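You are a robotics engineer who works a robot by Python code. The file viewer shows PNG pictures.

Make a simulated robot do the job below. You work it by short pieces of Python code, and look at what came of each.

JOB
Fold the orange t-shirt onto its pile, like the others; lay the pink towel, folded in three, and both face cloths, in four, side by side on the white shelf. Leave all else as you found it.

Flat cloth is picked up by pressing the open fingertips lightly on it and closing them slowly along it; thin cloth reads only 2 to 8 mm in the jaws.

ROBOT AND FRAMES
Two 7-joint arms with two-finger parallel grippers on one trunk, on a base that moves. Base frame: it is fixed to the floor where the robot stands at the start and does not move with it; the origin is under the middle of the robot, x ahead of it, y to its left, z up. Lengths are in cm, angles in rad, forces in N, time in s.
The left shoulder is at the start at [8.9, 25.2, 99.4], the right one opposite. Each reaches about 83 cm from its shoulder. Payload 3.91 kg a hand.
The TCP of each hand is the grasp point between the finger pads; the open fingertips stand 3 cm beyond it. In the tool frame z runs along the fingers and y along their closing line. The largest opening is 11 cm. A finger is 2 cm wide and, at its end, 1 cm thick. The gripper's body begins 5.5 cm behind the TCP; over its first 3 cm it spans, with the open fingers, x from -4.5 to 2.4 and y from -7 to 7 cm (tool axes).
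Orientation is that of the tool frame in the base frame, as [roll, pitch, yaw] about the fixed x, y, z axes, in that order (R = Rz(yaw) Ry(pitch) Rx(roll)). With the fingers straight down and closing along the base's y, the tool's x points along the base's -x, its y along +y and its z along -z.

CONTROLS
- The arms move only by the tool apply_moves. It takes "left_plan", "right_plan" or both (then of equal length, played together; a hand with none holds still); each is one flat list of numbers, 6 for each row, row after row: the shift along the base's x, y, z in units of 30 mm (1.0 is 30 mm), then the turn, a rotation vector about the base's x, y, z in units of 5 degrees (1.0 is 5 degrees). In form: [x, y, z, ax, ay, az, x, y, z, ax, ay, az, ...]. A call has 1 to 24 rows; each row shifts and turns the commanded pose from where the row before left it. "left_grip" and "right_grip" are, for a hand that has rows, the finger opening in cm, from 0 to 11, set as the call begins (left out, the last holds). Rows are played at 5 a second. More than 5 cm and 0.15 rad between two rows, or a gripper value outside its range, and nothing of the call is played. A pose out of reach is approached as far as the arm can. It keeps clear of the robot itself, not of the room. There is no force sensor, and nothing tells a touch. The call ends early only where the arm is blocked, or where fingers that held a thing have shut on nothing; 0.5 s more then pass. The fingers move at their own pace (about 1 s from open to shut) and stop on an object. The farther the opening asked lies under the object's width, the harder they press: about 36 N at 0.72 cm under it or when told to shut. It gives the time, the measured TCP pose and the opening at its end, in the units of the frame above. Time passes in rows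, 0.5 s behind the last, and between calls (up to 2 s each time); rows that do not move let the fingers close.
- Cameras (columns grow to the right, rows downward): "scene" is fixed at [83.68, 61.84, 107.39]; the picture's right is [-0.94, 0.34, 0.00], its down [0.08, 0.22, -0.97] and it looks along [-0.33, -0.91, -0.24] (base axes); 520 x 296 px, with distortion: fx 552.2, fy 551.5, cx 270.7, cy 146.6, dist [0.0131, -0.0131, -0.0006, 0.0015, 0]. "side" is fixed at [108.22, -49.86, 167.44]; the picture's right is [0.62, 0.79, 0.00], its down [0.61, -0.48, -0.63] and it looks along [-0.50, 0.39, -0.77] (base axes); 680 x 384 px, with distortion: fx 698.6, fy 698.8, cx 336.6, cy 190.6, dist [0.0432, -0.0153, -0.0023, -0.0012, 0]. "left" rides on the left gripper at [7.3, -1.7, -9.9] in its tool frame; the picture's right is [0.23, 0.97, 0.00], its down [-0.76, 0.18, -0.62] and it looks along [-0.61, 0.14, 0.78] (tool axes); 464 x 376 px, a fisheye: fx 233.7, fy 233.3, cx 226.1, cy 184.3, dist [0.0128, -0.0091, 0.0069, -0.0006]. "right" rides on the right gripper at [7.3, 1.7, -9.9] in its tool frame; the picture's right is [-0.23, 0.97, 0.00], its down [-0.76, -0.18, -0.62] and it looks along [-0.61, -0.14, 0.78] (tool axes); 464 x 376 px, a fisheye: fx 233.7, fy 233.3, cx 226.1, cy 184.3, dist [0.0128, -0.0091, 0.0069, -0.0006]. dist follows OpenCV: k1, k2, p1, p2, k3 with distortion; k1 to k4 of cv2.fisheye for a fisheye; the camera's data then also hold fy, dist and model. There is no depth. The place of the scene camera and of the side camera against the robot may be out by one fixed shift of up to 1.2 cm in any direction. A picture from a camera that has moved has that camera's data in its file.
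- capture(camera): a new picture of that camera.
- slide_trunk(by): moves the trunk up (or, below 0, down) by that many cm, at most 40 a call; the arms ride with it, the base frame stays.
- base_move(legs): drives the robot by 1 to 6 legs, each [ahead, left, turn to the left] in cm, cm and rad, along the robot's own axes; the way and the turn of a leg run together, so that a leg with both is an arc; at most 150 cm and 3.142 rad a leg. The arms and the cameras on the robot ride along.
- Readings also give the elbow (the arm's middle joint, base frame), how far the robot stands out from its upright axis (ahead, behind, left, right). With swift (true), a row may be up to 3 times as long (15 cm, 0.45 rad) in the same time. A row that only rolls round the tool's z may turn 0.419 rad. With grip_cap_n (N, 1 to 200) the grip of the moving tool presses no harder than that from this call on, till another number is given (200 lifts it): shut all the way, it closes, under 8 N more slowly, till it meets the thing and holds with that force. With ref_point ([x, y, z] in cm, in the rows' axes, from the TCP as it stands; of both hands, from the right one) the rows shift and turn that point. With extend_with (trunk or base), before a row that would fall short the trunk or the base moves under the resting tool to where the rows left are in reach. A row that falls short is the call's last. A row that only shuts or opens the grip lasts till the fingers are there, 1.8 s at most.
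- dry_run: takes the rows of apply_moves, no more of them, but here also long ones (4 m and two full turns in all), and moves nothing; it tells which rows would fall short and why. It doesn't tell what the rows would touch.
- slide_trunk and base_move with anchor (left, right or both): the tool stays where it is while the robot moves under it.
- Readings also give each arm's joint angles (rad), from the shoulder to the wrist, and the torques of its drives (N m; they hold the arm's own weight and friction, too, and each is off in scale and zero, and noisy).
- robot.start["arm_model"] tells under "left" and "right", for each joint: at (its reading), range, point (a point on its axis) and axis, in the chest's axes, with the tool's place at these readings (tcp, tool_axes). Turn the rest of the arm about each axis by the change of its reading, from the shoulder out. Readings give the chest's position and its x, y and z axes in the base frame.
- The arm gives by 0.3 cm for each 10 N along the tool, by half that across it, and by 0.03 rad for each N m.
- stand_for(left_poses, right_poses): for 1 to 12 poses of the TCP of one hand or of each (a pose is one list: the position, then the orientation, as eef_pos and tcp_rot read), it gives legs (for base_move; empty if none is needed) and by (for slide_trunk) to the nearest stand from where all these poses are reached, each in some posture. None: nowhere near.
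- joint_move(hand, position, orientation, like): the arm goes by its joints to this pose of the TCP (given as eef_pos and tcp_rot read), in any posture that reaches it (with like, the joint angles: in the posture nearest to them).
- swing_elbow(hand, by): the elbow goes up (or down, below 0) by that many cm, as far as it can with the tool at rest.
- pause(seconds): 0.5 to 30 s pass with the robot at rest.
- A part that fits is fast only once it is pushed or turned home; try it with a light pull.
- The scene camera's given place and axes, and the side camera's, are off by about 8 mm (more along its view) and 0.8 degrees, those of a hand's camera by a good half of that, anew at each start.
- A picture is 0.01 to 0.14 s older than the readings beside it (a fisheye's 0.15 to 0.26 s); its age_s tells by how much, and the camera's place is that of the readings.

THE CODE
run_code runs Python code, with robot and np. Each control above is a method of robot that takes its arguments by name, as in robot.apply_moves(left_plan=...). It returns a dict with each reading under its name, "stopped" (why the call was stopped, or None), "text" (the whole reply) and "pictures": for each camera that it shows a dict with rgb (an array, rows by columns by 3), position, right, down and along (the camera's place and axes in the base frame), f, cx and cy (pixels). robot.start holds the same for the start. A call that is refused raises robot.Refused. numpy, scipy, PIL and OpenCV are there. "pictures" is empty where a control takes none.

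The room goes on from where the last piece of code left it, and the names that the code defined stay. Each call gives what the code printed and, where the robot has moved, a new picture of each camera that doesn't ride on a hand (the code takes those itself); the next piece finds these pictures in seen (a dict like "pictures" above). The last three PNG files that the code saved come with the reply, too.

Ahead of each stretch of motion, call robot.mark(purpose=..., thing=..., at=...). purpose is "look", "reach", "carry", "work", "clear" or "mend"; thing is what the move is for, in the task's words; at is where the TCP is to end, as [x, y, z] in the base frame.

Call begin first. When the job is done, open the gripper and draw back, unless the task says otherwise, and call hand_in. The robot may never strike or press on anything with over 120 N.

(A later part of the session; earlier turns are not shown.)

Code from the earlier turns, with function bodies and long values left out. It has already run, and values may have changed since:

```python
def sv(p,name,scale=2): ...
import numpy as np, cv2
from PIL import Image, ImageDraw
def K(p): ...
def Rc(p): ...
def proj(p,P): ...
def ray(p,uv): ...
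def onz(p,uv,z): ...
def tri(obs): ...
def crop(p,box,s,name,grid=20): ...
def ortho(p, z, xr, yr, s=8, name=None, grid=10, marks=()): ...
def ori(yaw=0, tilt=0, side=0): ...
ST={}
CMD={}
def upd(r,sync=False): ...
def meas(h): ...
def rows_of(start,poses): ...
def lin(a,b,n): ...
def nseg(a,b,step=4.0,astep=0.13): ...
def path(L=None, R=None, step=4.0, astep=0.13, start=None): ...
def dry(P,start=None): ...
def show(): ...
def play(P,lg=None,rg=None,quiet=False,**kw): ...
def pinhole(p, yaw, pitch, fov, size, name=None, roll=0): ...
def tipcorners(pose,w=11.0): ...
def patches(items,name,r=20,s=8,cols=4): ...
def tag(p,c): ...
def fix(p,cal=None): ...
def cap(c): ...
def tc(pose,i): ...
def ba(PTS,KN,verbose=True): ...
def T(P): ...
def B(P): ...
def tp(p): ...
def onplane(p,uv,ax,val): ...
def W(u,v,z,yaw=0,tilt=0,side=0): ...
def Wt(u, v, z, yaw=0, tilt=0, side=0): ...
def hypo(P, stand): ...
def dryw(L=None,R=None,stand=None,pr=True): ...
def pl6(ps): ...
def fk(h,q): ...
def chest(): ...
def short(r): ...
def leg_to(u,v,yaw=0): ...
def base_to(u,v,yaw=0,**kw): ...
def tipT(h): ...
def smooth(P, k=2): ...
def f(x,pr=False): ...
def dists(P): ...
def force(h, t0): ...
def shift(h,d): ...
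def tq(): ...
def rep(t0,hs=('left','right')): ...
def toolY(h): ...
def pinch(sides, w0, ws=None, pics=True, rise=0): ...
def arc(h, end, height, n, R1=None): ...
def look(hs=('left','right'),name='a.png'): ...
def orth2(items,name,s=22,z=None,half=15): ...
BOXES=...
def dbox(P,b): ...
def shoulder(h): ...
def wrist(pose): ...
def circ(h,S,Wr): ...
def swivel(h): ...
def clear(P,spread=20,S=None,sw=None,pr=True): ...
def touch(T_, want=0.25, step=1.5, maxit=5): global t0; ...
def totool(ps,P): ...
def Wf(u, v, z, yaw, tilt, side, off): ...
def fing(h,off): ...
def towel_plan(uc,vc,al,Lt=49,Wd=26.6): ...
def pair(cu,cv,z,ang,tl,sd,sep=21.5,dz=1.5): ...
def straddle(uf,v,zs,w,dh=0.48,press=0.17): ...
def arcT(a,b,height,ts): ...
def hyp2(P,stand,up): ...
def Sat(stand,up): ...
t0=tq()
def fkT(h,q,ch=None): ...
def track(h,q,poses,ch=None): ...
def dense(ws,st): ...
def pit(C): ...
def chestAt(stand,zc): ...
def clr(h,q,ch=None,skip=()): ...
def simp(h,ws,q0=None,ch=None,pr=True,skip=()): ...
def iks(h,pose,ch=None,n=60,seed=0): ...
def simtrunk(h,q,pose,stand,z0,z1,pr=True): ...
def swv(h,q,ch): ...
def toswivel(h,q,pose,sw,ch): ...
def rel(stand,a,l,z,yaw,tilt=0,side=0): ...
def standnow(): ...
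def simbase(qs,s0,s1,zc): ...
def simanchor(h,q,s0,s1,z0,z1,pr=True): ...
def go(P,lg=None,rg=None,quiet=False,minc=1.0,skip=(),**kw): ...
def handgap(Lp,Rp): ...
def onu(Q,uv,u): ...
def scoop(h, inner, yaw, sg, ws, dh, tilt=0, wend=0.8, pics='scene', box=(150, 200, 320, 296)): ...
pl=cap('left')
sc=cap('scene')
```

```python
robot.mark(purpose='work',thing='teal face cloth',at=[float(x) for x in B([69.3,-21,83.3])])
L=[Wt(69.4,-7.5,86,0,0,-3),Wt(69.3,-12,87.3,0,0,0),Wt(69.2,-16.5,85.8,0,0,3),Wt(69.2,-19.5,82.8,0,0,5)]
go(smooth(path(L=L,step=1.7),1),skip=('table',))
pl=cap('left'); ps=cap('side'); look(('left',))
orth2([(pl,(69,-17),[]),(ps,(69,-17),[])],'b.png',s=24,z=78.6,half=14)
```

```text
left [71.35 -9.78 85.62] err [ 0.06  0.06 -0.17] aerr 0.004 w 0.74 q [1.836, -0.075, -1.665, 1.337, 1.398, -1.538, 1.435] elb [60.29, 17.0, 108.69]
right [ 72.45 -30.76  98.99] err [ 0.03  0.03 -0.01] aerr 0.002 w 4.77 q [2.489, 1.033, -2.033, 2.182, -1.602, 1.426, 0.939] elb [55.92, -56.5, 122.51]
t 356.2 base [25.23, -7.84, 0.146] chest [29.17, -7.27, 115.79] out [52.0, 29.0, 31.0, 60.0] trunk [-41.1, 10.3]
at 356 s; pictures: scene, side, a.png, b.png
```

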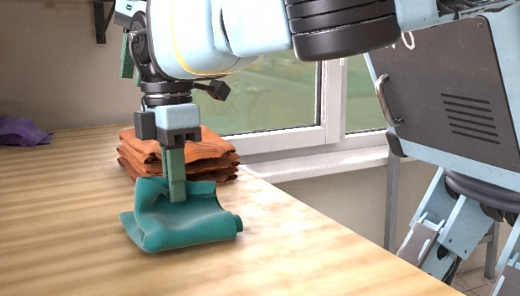

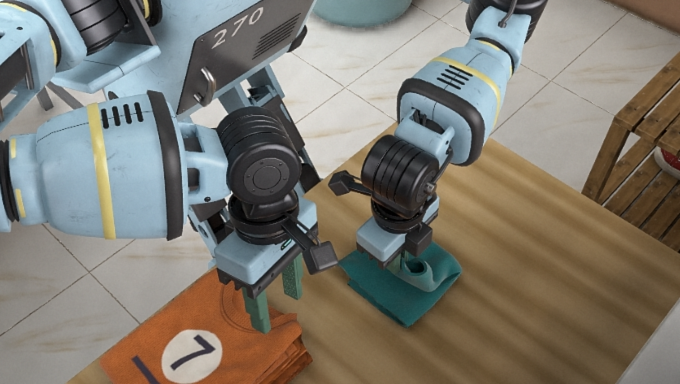

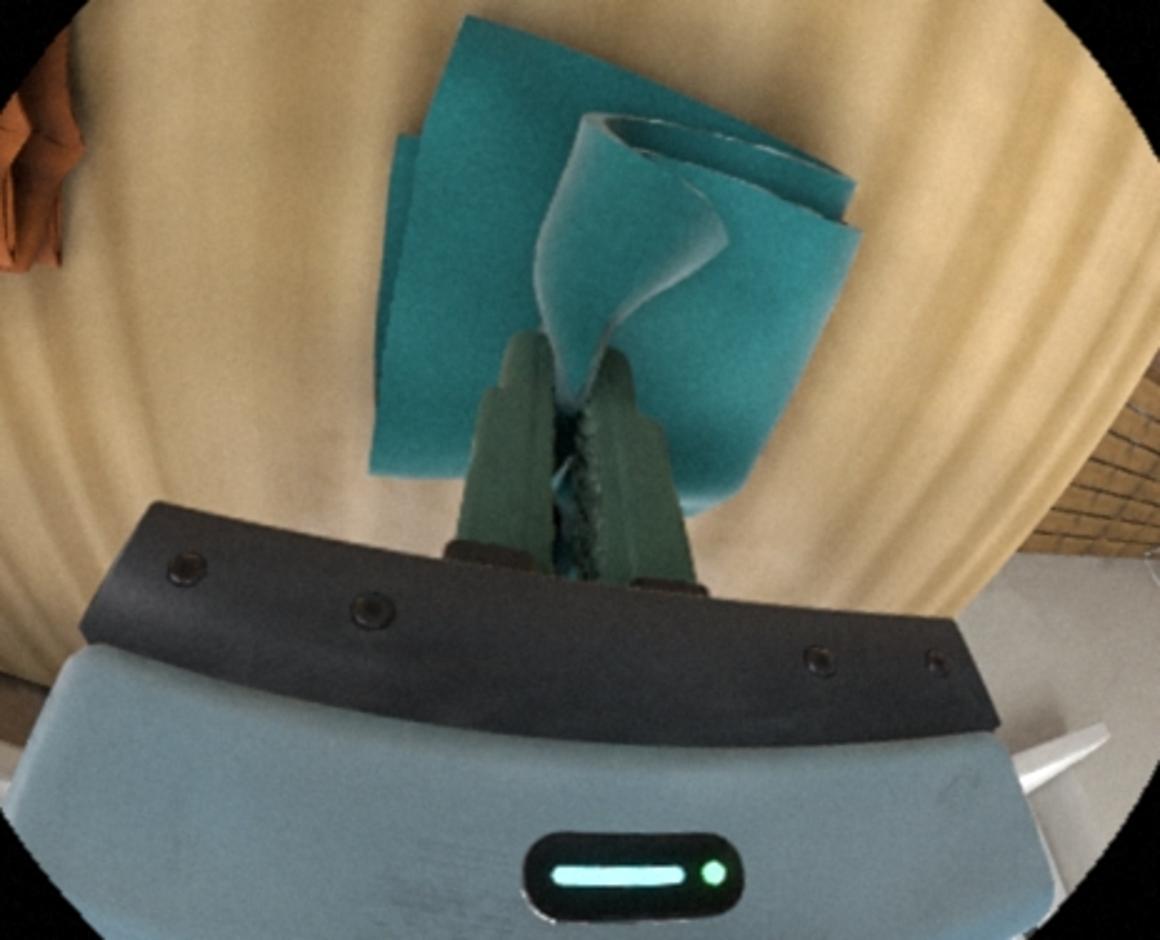

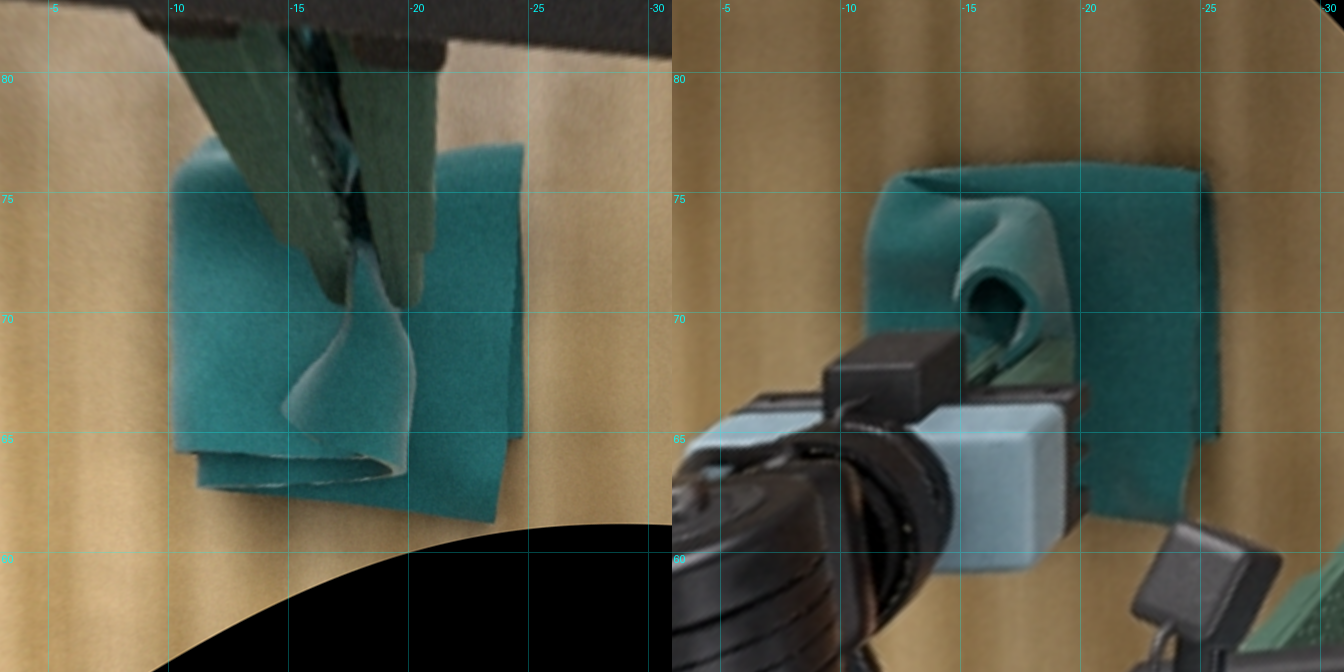

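```python
go(path(L=[Wt(69.0,-20.3,80.7,0,0,0)],step=1.2),quiet=True,skip=('table',))
robot.mark(purpose='clear',thing='teal face cloth',at=[float(x) for x in B([66,-22,90])])
f=fing('left',0.87)
go({'left':[Wf(f[0],f[1],80.6,0,0,-5,1.4),Wf(f[0],f[1],80.5,0,0,-9,1.8)]},lg=2.6,quiet=True,skip=('table',))
s1=cap('side')
L=[Wf(69,-22.5,80.4,0,0,-14,1.8),Wf(69,-25.5,80.6,0,0,-14,1.8),Wf(68.5,-26.3,83.5,0,0,-8,1.8),Wt(66,-20,88,0,0,0)]
go(smooth(path(L=L,step=[1.2,1.2,2,3]),1),skip=('table',))
pl=cap('left'); ps=cap('side'); sc=cap('scene'); 
crop(sc,(100,170,270,270),7,'c.png',10); look(('left',))
orth2([(pl,(69,-17),[]),(ps,(69,-17),[])],'b.png',s=24,z=79,half=14)
```

```text
left [ 68.23 -10.44  90.92] err [ 0.07  0.08 -0.08] aerr 0.002 w 2.62 q [1.904, -0.002, -1.592, 1.553, 1.457, -1.546, 1.56] elb [60.61, 19.51, 111.01]
right [ 72.45 -30.75  99.01] err [0.03 0.04 0.01] aerr 0.000 w 4.77 q [2.491, 1.035, -2.032, 2.182, -1.6, 1.428, 0.939] elb [55.9, -56.51, 122.4]
t 361.1 base [25.23, -7.84, 0.146] chest [29.2, -7.25, 115.71] out [52.0, 29.0, 31.0, 60.0] trunk [-41.1, 10.3]
at 361 s; pictures: scene, side, c.png, a.png, b.png
```

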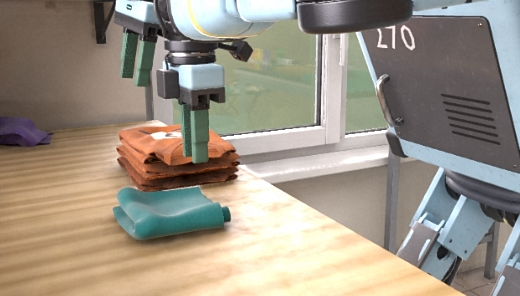

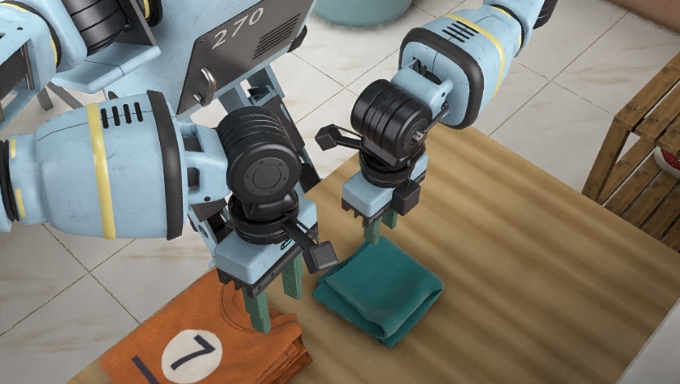

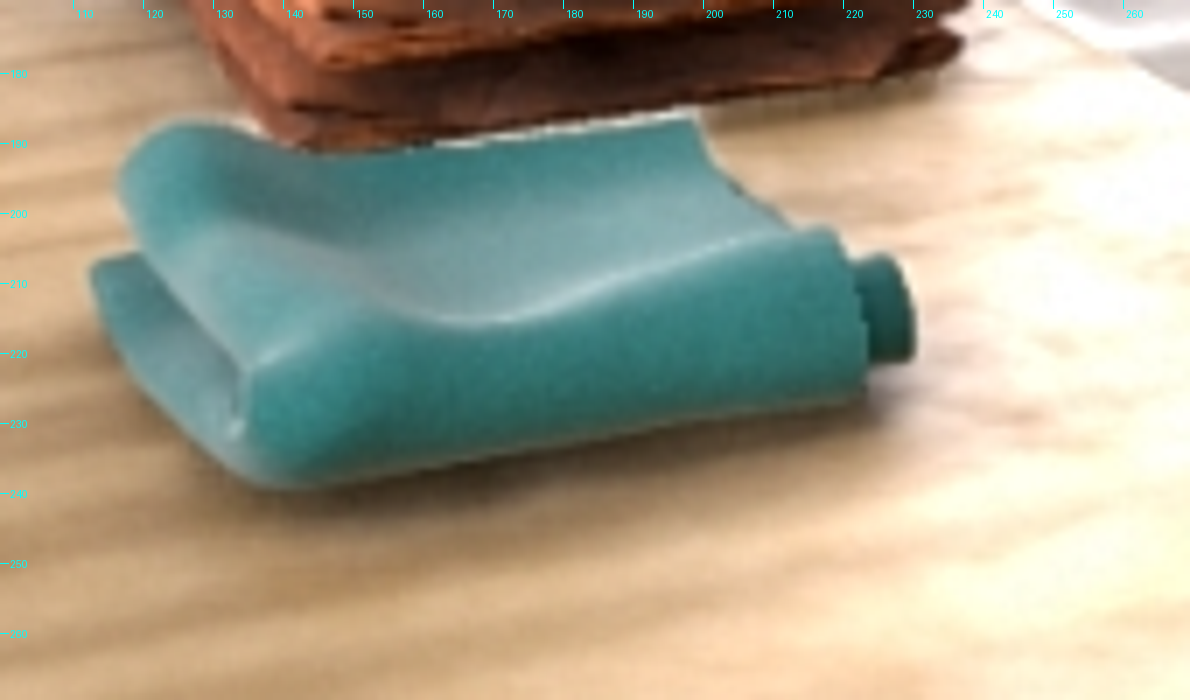

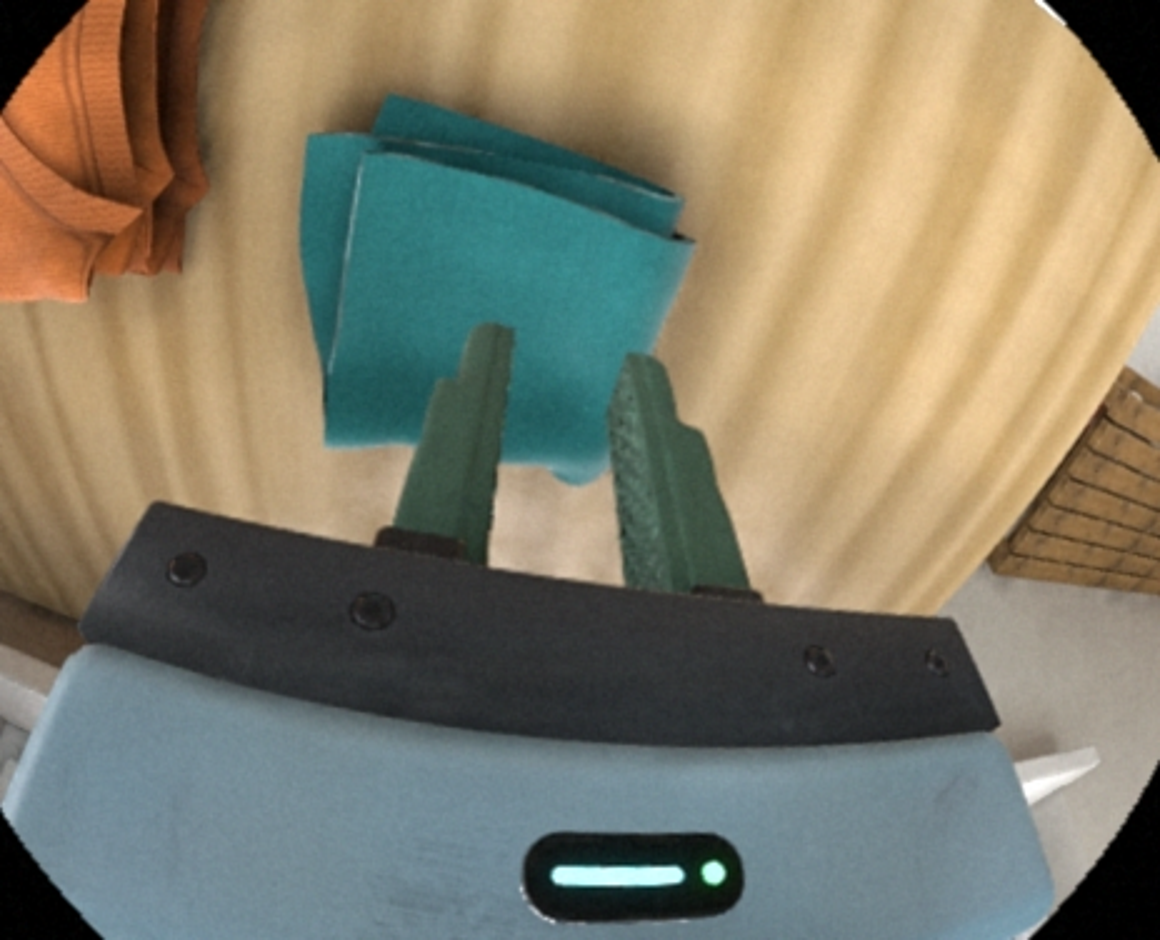

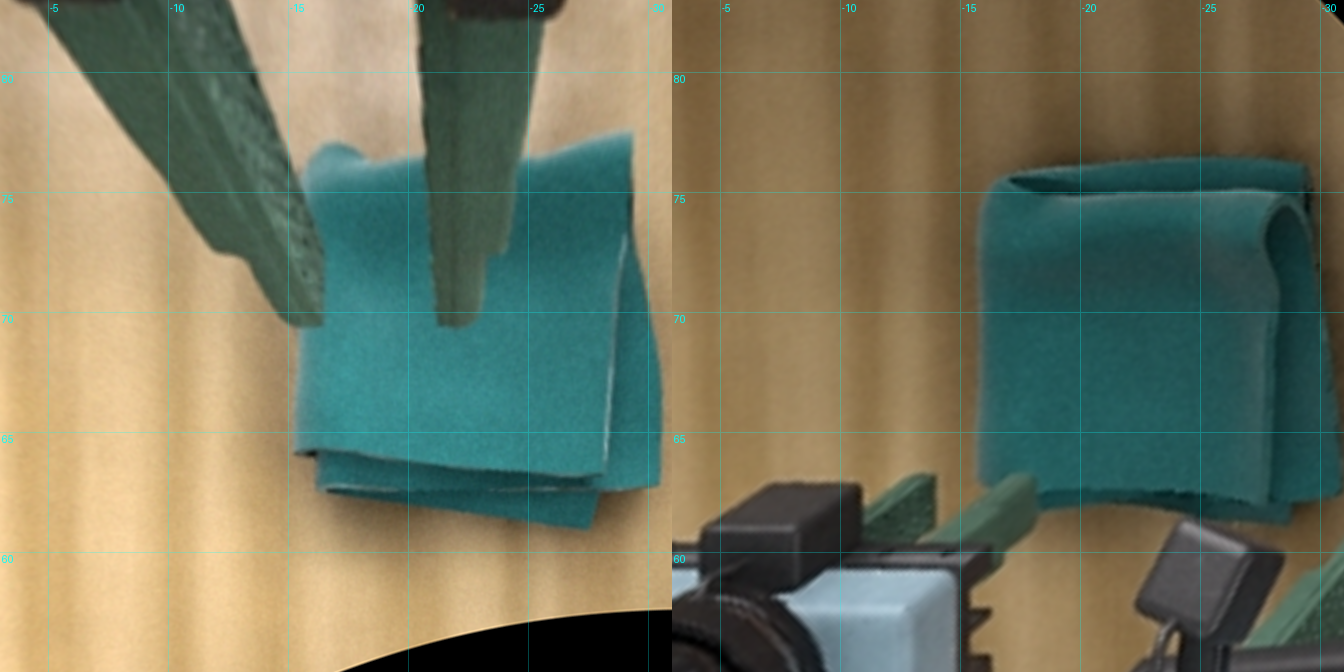

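```python
robot.mark(purpose='reach',thing='teal face cloth',at=[float(x) for x in B([68.5,-17.5,81.5])])
L=[Wt(66,-6,92,-30),Wt(66,6,94,-60),Wt(66,10,94,-75)]
R=[Wt(68.5,-36,94,-175,-14,8),Wt(69,-26,90,-180,-22,12),Wt(69.3,-18,85,-180,-25,13)]
simp('left',L); o,_,_=simp('right',R+[Wt(69.3,-18,79,-180,-25,13),Wt(70,-20,98,-180,-25,5)],skip=('table',))
SP=(28,-39,0); sn=standnow(); zc=ST['chest position'][2]
q,ps_=simtrunk('right',o[-1],Wt(70,-20,98,-180,-25,5),sn,zc,126.2)
print('base',simbase({'right':q},sn,SP,126.2)); ch=chestAt(SP,126.2); print(T(fkT('right',q,ch)[0]))
simp('right',[Wt(88,-62,126,-180,-25,5),Wt(98.3,-80,127,-180,-27,10),Wt(98.3,-90.5,124,-180,-27,15),Wt(98.3,-77.5,113.3,-180,-27,28)],q0=q,ch=ch)
P=smooth(path(L=L,R=R,step=3.2),1); print(min(handgap(a,b) for a,b in zip(P['left'],P['right'])))
go(P,rg=5.2,skip=('table',))
pr_=cap('right'); look(('right',)); orth2([(pr_,(69,-22),[])],'b.png',s=30,z=79.3,half=12)
```

```text
[66. -6. 92.] [ 1.98  0.41 -1.55  1.93  1.54 -1.59  0.99] elb [ 61.  25. 114.] (15.1, 'hand', 'pile') err 0.0 lim j6 0.42
   [66.  6. 94.] [ 2.01  0.78 -1.52  2.1   1.59 -1.61  0.28] elb [ 56.  35. 115.] (23.0, 'hand', 'table') err 0.0 lim j6 0.39
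   [66. 10. 94.] [ 2.    0.89 -1.52  2.12  1.59 -1.61 -0.08] elb [ 53.  38. 115.] (24.8, 'hand', 'table') err 0.0 lim j4 0.39
   [ 69. -36.  94.] [ 2.43  0.9  -2.03  2.24 -1.74  1.36  1.26] elb [ 51. -61. 123.] (6.4, 'elbow', 'towel') err 0.0 lim j4 0.28
   [ 69. -26.  90.] [ 2.29  0.49 -2.03  2.18 -1.92  1.43  1.77] elb [ 59. -50. 122.] (6.9, 'elbow', 'towel') err 0.0 lim j4 0.34
   [ 69. -18.  85.] [ 2.16  0.2  -2.04  1.99 -2.    1.45  1.92] elb [ 63. -41. 118.] (12.0, 'hand', 'pile') err 0.0 lim j4 0.52
   [ 69. -18.  79.] [ 2.04  0.17 -2.12  1.91 -2.11  1.4   1.96] elb [ 63. -39. 114.] (13.1, 'hand', 'pile') err 0.0 lim j3 0.45
   [ 70. -20.  98.] [ 2.39  0.44 -1.85  2.13 -1.78  1.43  1.73] elb [ 59. -48. 125.] (12.8, 'hand', 'pile') err 0.0 lim j4 0.38
  trunk 126.2 [ 2.11  0.4  -1.97  1.96 -1.74  1.29  1.6 ] elb [ 54. -47. 138.] (17.9, 'elbow', 'towel')
base (13.9, 'fore', 'towel')
[ 72.80317489 -47.65589657 111.19528266]
   [ 88. -62. 126.] [ 2.25  0.53 -1.88  1.32 -1.47  1.42  0.77] elb [ 55. -79. 141.] (12.7, 'elbow', 'wall') err 0.0 lim j6 0.59
   [ 98. -80. 127.] [ 2.05  0.29 -1.84  0.23 -1.48  1.39 -0.04] elb [ 59. -71. 137.] (4.3, 'hand', 'back') err 0.2 lim j4 0.20
   [ 98. -90. 124.] [ 1.96  0.41 -1.52  0.23 -1.85  1.34 -0.12] elb [ 59. -75. 135.] (4.4, 'hand', 'back') err 2.0 lim j4 0.20
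   [ 98. -78. 113.] [ 1.8   0.43 -1.66  0.81 -2.1   1.4   0.54] elb [ 60. -75. 129.] (3.2, 'hand', 'back') err 0.7 lim j6 0.61
9.843136678961315
left [64.03 19.19 96.84] err [ 0.09  0.01 -0.16] aerr 0.006 w 2.62 q [1.986, 0.895, -1.506, 2.121, 1.574, -1.613, -0.08] elb [47.0, 44.99, 114.39]
right [69.85 -7.59 87.67] err [ 0.03 -0.    0.02] aerr 0.002 w 5.18 q [2.136, 0.209, -2.021, 1.986, -2.005, 1.468, 1.913] elb [67.81, -31.61, 117.59]
t 364.2 base [25.23, -7.85, 0.146] chest [29.17, -7.29, 115.83] out [49.0, 29.0, 56.0, 36.0] trunk [-41.1, 10.3]
at 364 s; pictures: scene, side, a.png, b.png
```

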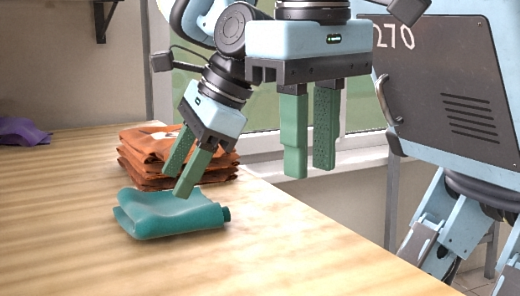

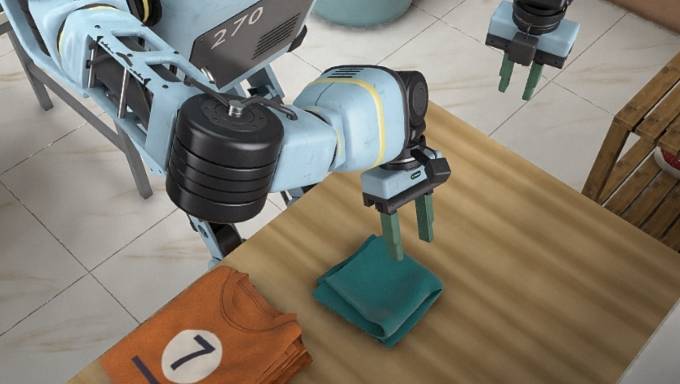

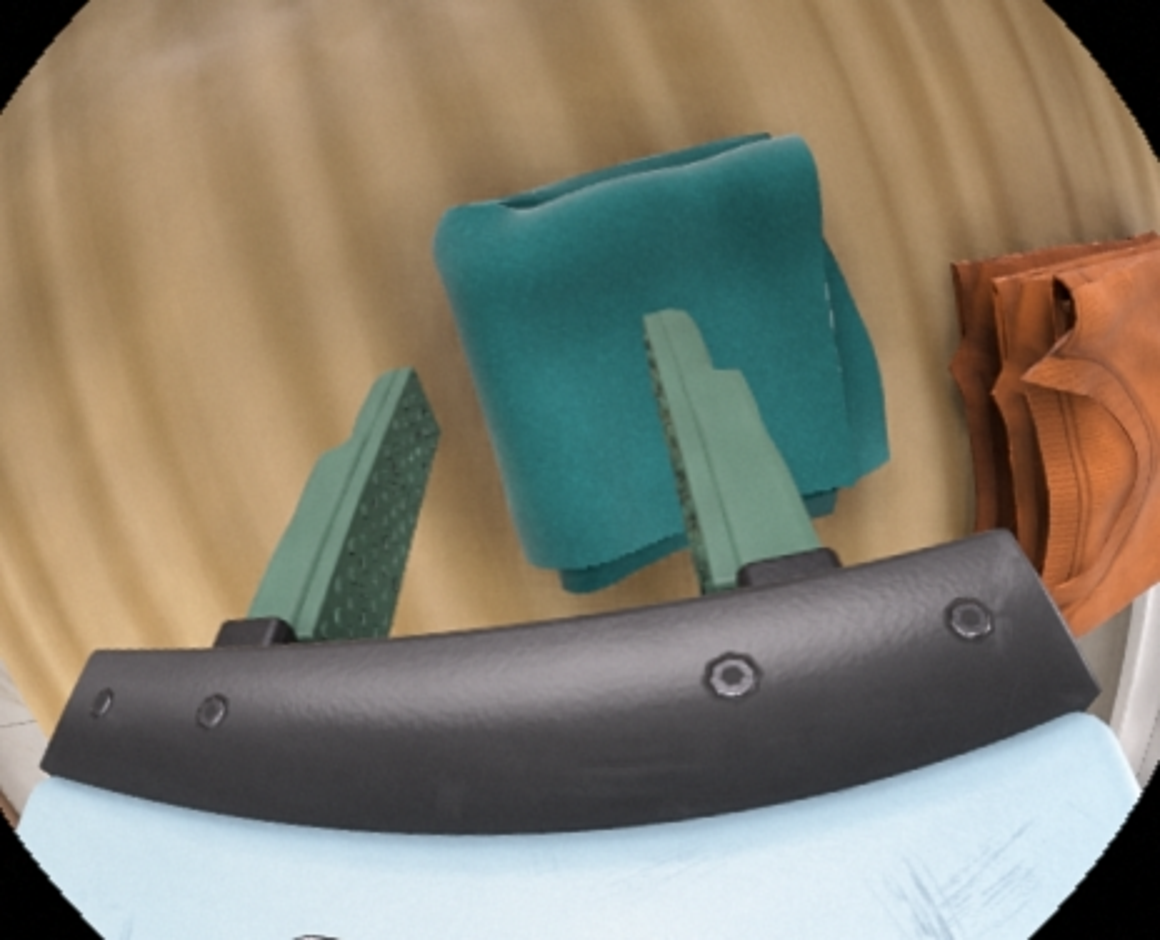

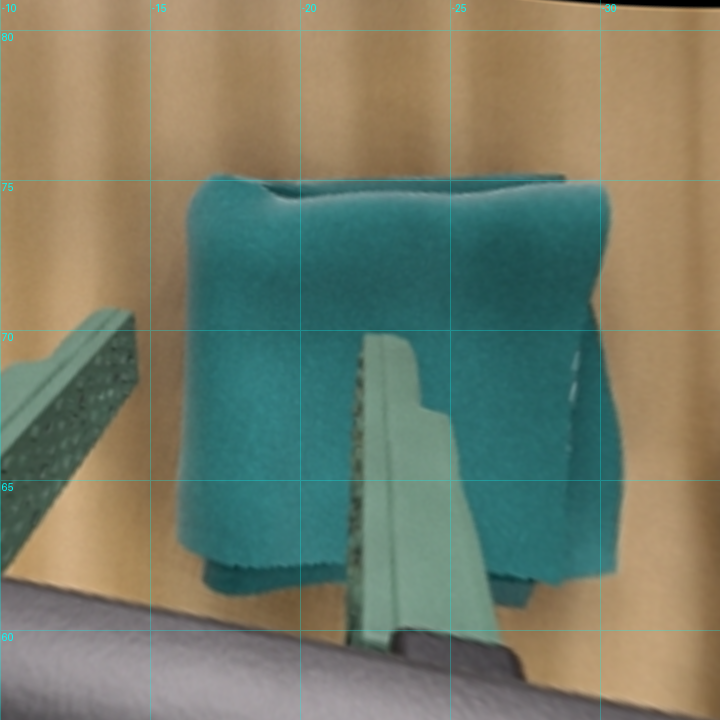

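```python
a=np.degrees(np.arcsin(1.43/6.2)); G=Wf(68.9,-21.0,79.5,-180,-25,a,3.1)
touch({'right':G},want=0.25)
inner=fing('right',3.1); print(inner,fing('right',-3.1))
scoop('right',inner,-180,-1,[4.1,3.1,2.1,0],1.43,tilt=-25,wend=1.1,box=(110,170,250,260))
robot.mark(purpose='carry',thing='teal face cloth',at=[float(x) for x in B([97,-77,116])])
go(smooth(path(R=[shift('right',[0,0,3]),Wt(70,-23,90,-180,-25,10),Wt(72,-25,99,-180,-25,4)],step=[1.5,2.2,3]),1),skip=('table',))
look(('right',)); sc=cap('scene'); crop(sc,(60,40,260,220),5,'c.png',10)
```

```text
right tip [ 69.24 -17.92  79.1 ] dz 0.25 F [ 1.5 -2.9  6.7] w 5.18;
[ 68.9 -21.   79.5] [ 69.50434411 -14.96716485  78.20397986]
  right tip [ 69.17 -18.23  79.16] dz 0.31 F [-0.5  3.9  7.5] w 4.1;
  right tip [ 69.16 -18.74  79.15] dz 0.31 F [0.4 3.7 8.8] w 3.14;
STOPPED t: 368.6
left_eef_pos: [63.97, 19.24, 96.87]
left_tcp_rot: [3.14, 0.003, 1.979]
left_gripper_width: 2.62
left_joint angles: [1.991, 0.897, -1.503, 2.124, 1.58, -1.616, -0.077]
left_joint torques: [15.69, 0.54, 8.61, -0.14, 0.04, -0.05, -0.03]
left_elbow: [47.01, 45.0, 114.3]
right_eef_pos: [69.91, -8.47, 81.75]
right_tcp_rot: [2.73, -0.442, 0.139]
right_gripper_width: 1.98
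right_joint angles: [2.04, 0.077, -2.136, 1.826, -2.011, 1.541, 1.963]
right_joint torques: [16.81, 0.26, 5.65, 0.17, -0.06, 0.2, 0.02]
right_elbow: [67.61, -27.41, 113.9]
right joints allow a turn about the tool's z of: [1.396, -4.712]
trunk travel left (down, up): [-41.0, 10.4]
robot x, y, heading: [25.23, -7.84, 0.146]
stands out: [49.0, 29.0, 56.0, 32.0]
chest position: [29.16, -7.26, 115.65]
chest axes: [[0.8922, 0.125, -0.434], [-0.1388, 0.9903, 0.0], [0.4298, 0.0602, 0.9009]]
stopped in row 1 (right hand): the held thing left the tool; the commanded pose is now the measured one
left [63.97 19.24 96.87] err [0. 0. 0.] aerr 0.000 w 2.62 q [1.991, 0.897, -1.503, 2.124, 1.58, -1.616, -0.077] elb [47.01, 45.0, 114.3]
right [69.91 -8.47 81.75] err [0. 0. 0.] aerr 0.000 w 1.98 q [2.04, 0.077, -2.136, 1.826, -2.011, 1.541, 1.963] elb [67.61, -27.41, 113.9]
t 368.6 base [25.23, -7.84, 0.146] chest [29.16, -7.26, 115.65] out [49.0, 29.0, 56.0, 32.0] trunk [-41.0, 10.4]
  right tip [ 69.18 -19.46  79.1 ] dz 0.16 F [0.9 1.9 7. ] w 2.02;
  right tip [ 69.21 -19.99  79.49] dz 0.36 F [-0.3 -2.7 12.8] w 0.96;
left [64.   19.27 96.86] err [ 0.03  0.03 -0.01] aerr 0.000 w 2.62 q [1.995, 0.897, -1.501, 2.124, 1.581, -1.618, -0.075] elb [46.99, 45.09, 114.3]
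right [ 73.5  -14.65 101.64] err [-0.02 -0.05 -0.07] aerr 0.004 w 0.9 q [2.428, 0.602, -1.88, 2.152, -1.775, 1.384, 1.576] elb [63.61, -44.6, 125.31]
t 372.6 base [25.23, -7.84, 0.146] chest [29.25, -7.23, 115.55] out [52.0, 29.0, 56.0, 48.0] trunk [-41.0, 10.4]
at 373 s; pictures: scene, side, p.png, a.png, c.png
```

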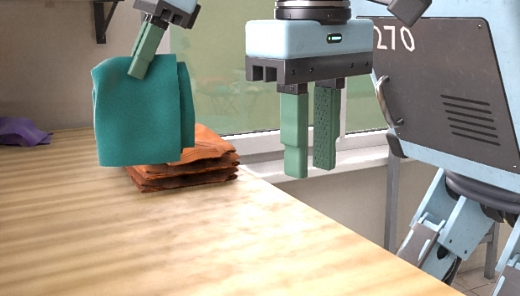

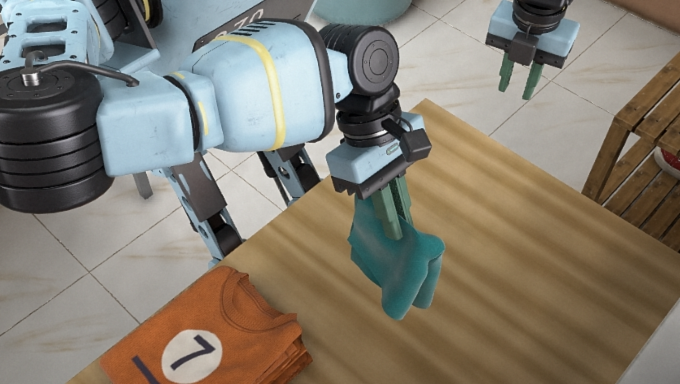

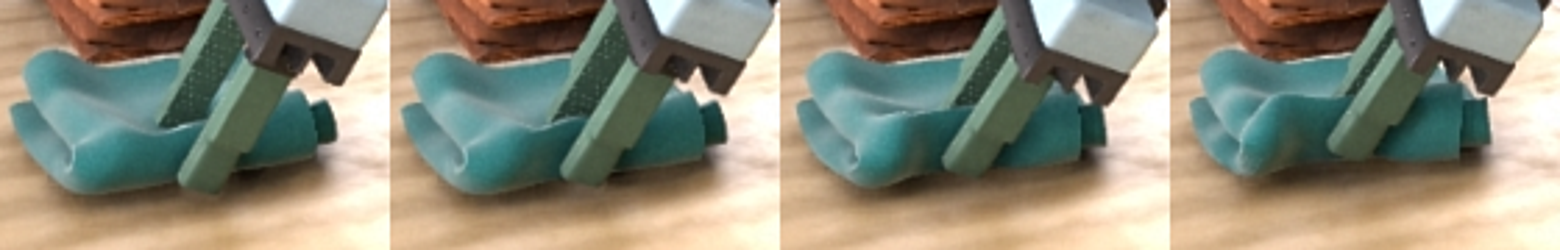

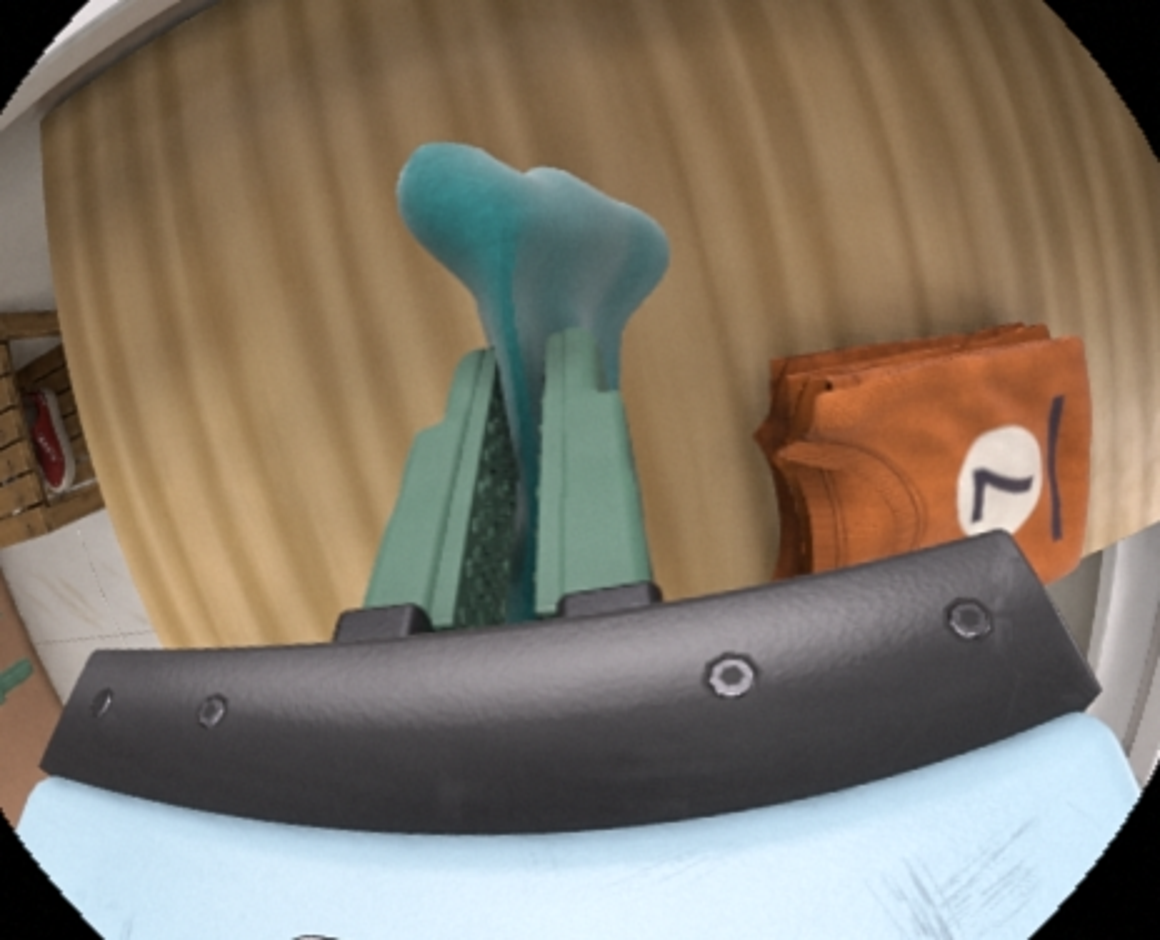

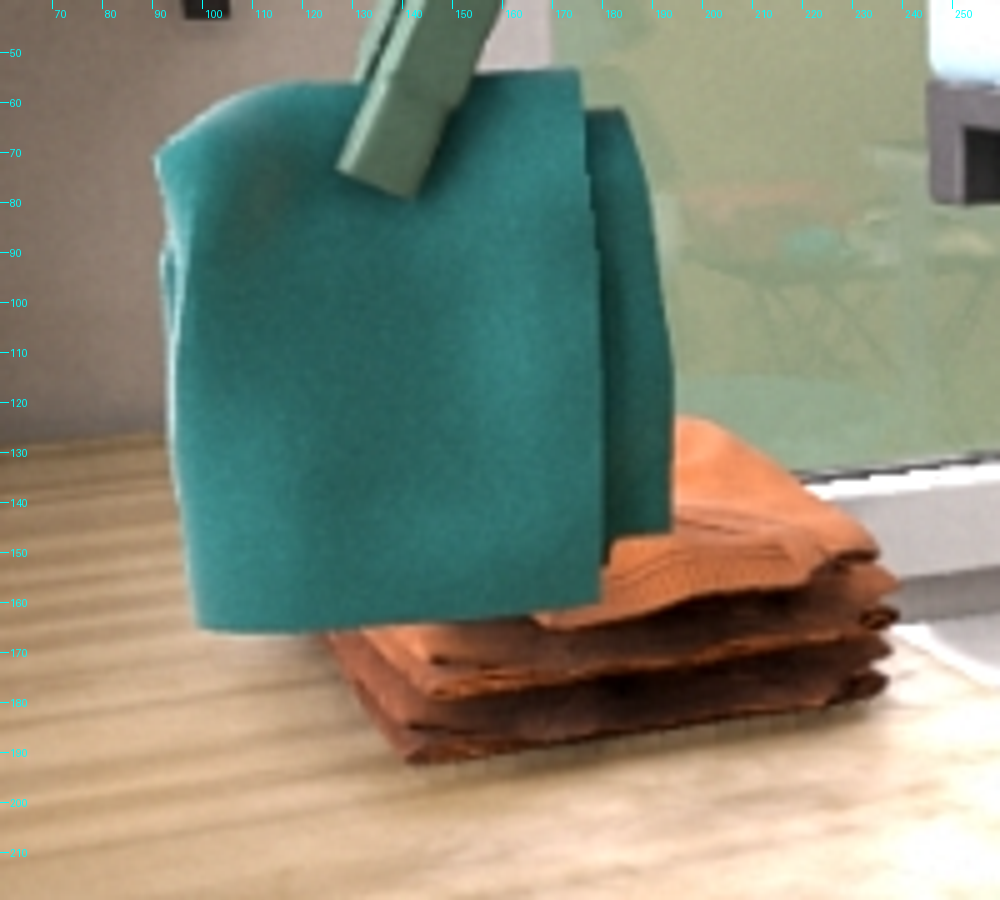

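```python
BOXES['back']=(np.array([105.5,-110,0]),np.array([125,60,250]))
sn=standnow(); zc=ST['chest position'][2]; qr=np.array(ST['right_joint angles'])
for SP in[(30,-42,0),(30,-47,0),(32,-44,0)]:
  for z1 in(121,126):
    q,ps_=simtrunk('right',qr,CMD['right'],sn,zc,z1,pr=False); ch=chestAt(SP,z1)
    o,wr,er=simp('right',[Wt(86,-60,126,-180,-25,5),Wt(98,-78,127.5,-180,-28,10),Wt(99,-90,125.5,-180,-28,14),Wt(99,-84,118.5,-180,-28,20),Wt(99,-77.5,113.6,-180,-28,26),Wt(96,-70,120,-180,-28,20)],q0=q,ch=ch,pr=False)
    print(SP,z1,simbase({'right':q},sn,SP,z1),wr,'%.1f'%er,o[2].round(2),o[4].round(2),T(fkT('right',o[4],ch)[2][3]).round(0))
```

```text
(30, -42, 0) 121 (6.8, 'fore', 'towel') (1.8, 'hand', 'back') 0.0 [ 2.3   0.5  -1.87  0.49 -1.55  1.41  0.01] [ 2.24  0.48 -2.03  1.08 -1.77  1.37  0.7 ] [ 61. -80. 131.]
(30, -42, 0) 126 (9.3, 'hand', 'towel') (1.8, 'hand', 'back') 0.0 [ 2.08  0.48 -1.92  0.45 -1.5   1.31  0.01] [ 2.02  0.42 -2.1   0.97 -1.76  1.26  0.71] [ 61. -78. 134.]
(30, -47, 0) 121 (4.1, 'elbow', 'wall') (1.8, 'hand', 'back') 0.0 [ 2.33  0.51 -1.88  0.68 -1.57  1.43  0.18] [ 2.23  0.39 -2.02  1.07 -1.76  1.41  0.77] [ 63. -82. 132.]
(30, -47, 0) 126 (4.4, 'hand', 'towel') (1.8, 'hand', 'back') 0.0 [ 2.12  0.5  -1.93  0.65 -1.54  1.33  0.19] [ 2.01  0.33 -2.09  0.96 -1.75  1.3   0.77] [ 62. -81. 134.]
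(32, -44, 0) 121 (6.2, 'fore', 'towel') (1.8, 'hand', 'back') 0.0 [ 2.37  0.63 -1.89  0.8  -1.58  1.43  0.19] [ 2.26  0.51 -2.03  1.21 -1.79  1.41  0.8 ] [ 63. -83. 132.]
(32, -44, 0) 126 (7.3, 'hand', 'towel') (1.8, 'hand', 'back') 0.0 [ 2.16  0.61 -1.95  0.79 -1.55  1.32  0.21] [ 2.05  0.45 -2.1   1.12 -1.78  1.3   0.81] [ 62. -81. 135.]
at 373 s; pictures: none, as the robot has not moved
```

```python
r=robot.slide_trunk(by=10.2); upd(r,True); print(r['stopped'])
base_to(30,-42,0)
print(tipT('right'),tipT('left'))
go(smooth(path(R=[Wt(86,-61,123,-180,-26,5),Wt(93,-68,127.5,-180,-29,8),Wt(97,-80,127.5,-180,-31,11)],step=3.5),1))
pr_=cap('right'); look(('right',)); ortho(tp(pr_),111.5,(70,112),(-105,-66),20,'b.png',5)
```

```text
None
[6.036127941012079, -30.705353898515774, -0.004977396438858167] None
left [ 74.26 -10.45 107.09] err [0. 0. 0.] aerr 0.000 w 2.62 q [1.393, 0.766, -1.171, 1.901, 1.415, -1.808, -0.232] elb [54.0, 11.9, 119.19]
right [ 83.63 -44.36 111.78] err [0. 0. 0.] aerr 0.000 w 0.9 q [1.695, 0.595, -1.473, 1.951, -1.983, 1.63, 1.337] elb [70.1, -74.41, 126.1]
t 379.4 base [34.98, -37.17, 0.14] chest [33.53, -37.6, 126.15] out [52.0, 28.0, 54.0, 48.0] trunk [-51.2, 0.2]
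stand [ 29.41 -41.72   0.  ] -0.058590868168474586
[ 77.83882746 -55.88675825 109.07231511] [ 72.06831905 -20.79558751 104.09005686]
left [ 74.28 -10.48 107.09] err [ 0.02 -0.03  0.  ] aerr 0.002 w 2.62 q [1.393, 0.768, -1.169, 1.901, 1.415, -1.808, -0.232] elb [54.0, 11.9, 119.19]
right [105.69 -65.26 130.01] err [-0.01 -0.04 -0.01] aerr 0.011 w 0.9 q [1.965, 0.571, -1.384, 0.908, -1.946, 1.513, 0.333] elb [69.21, -73.9, 134.2]
t 382.7 base [34.99, -37.19, 0.14] chest [33.57, -37.64, 126.15] out [69.0, 28.0, 54.0, 47.0] trunk [-51.2, 0.2]
at 383 s; pictures: scene, side, a.png, b.png
```

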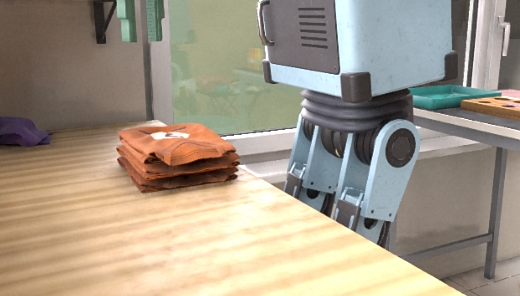

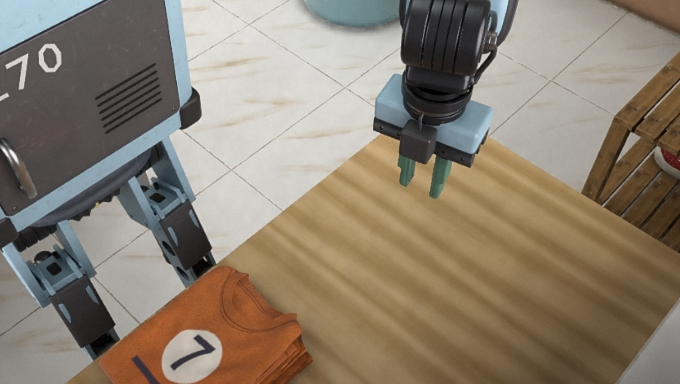

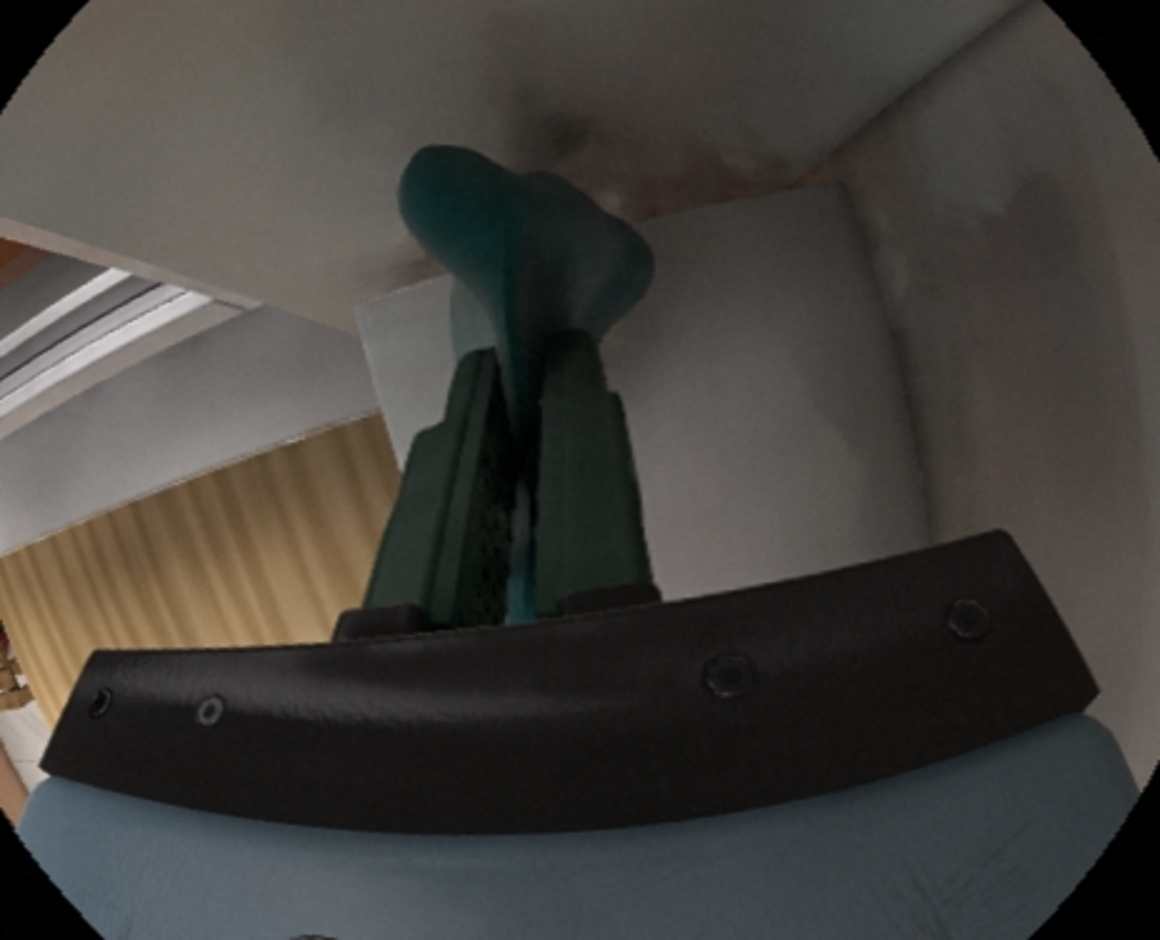

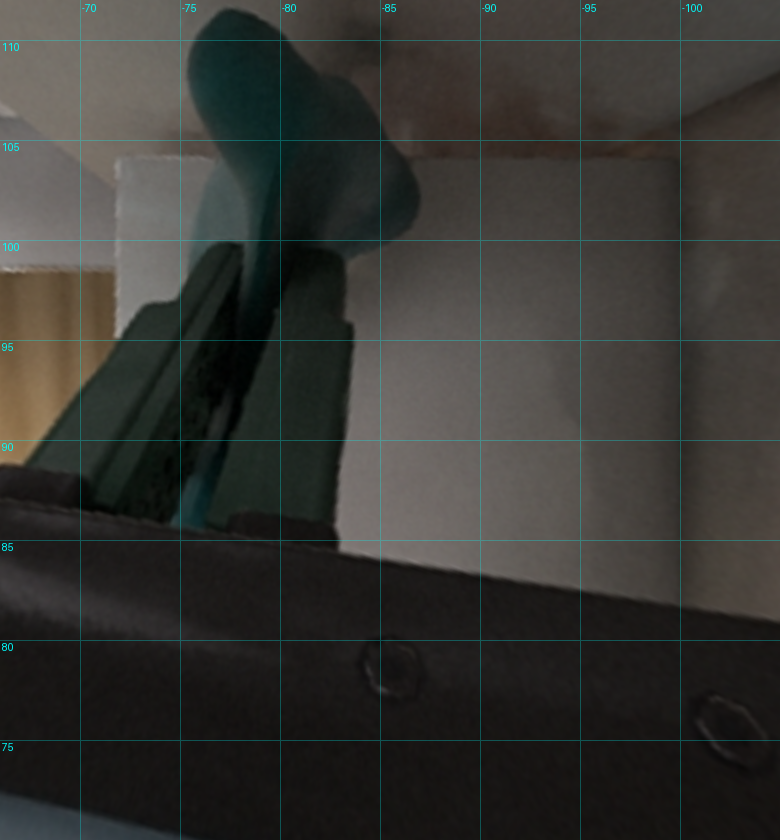

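```python
t0=tq()
R=[Wt(98,-91,126.5,-180,-30,13),Wt(98.2,-88.5,122.8,-180,-29,15),Wt(98.4,-83,117.3,-180,-27,20),Wt(98.5,-77.8,113.6,-180,-26,25)]
go(smooth(path(R=R,step=[3,1.8,1.8,1.6]),1)); rep(t0,['right'])
pr_=cap('right'); look(('right',)); ortho(tp(pr_),112.8,(80,112),(-102,-68),24,'b.png',5)
```

```text
left [ 74.28 -10.53 107.06] err [ 0.02 -0.08 -0.03] aerr 0.002 w 2.62 q [1.391, 0.766, -1.171, 1.901, 1.415, -1.808, -0.232] elb [54.01, 11.82, 119.2]
right [107.07 -62.16 116.23] err [-0.03 -0.06  0.19] aerr 0.004 w 0.9 q [1.784, 0.45, -1.543, 0.902, -2.143, 1.477, 0.555] elb [71.39, -69.8, 128.59]
t 388.5 base [34.99, -37.19, 0.14] chest [33.52, -37.69, 126.14] out [72.0, 28.0, 54.0, 43.0] trunk [-51.2, 0.2]
  right tip [ 98.47 -77.86 113.79] dz 0.19 F [ 0.9 -0.1  3. ] w 0.9;
at 388 s; pictures: scene, side, a.png, b.png
```

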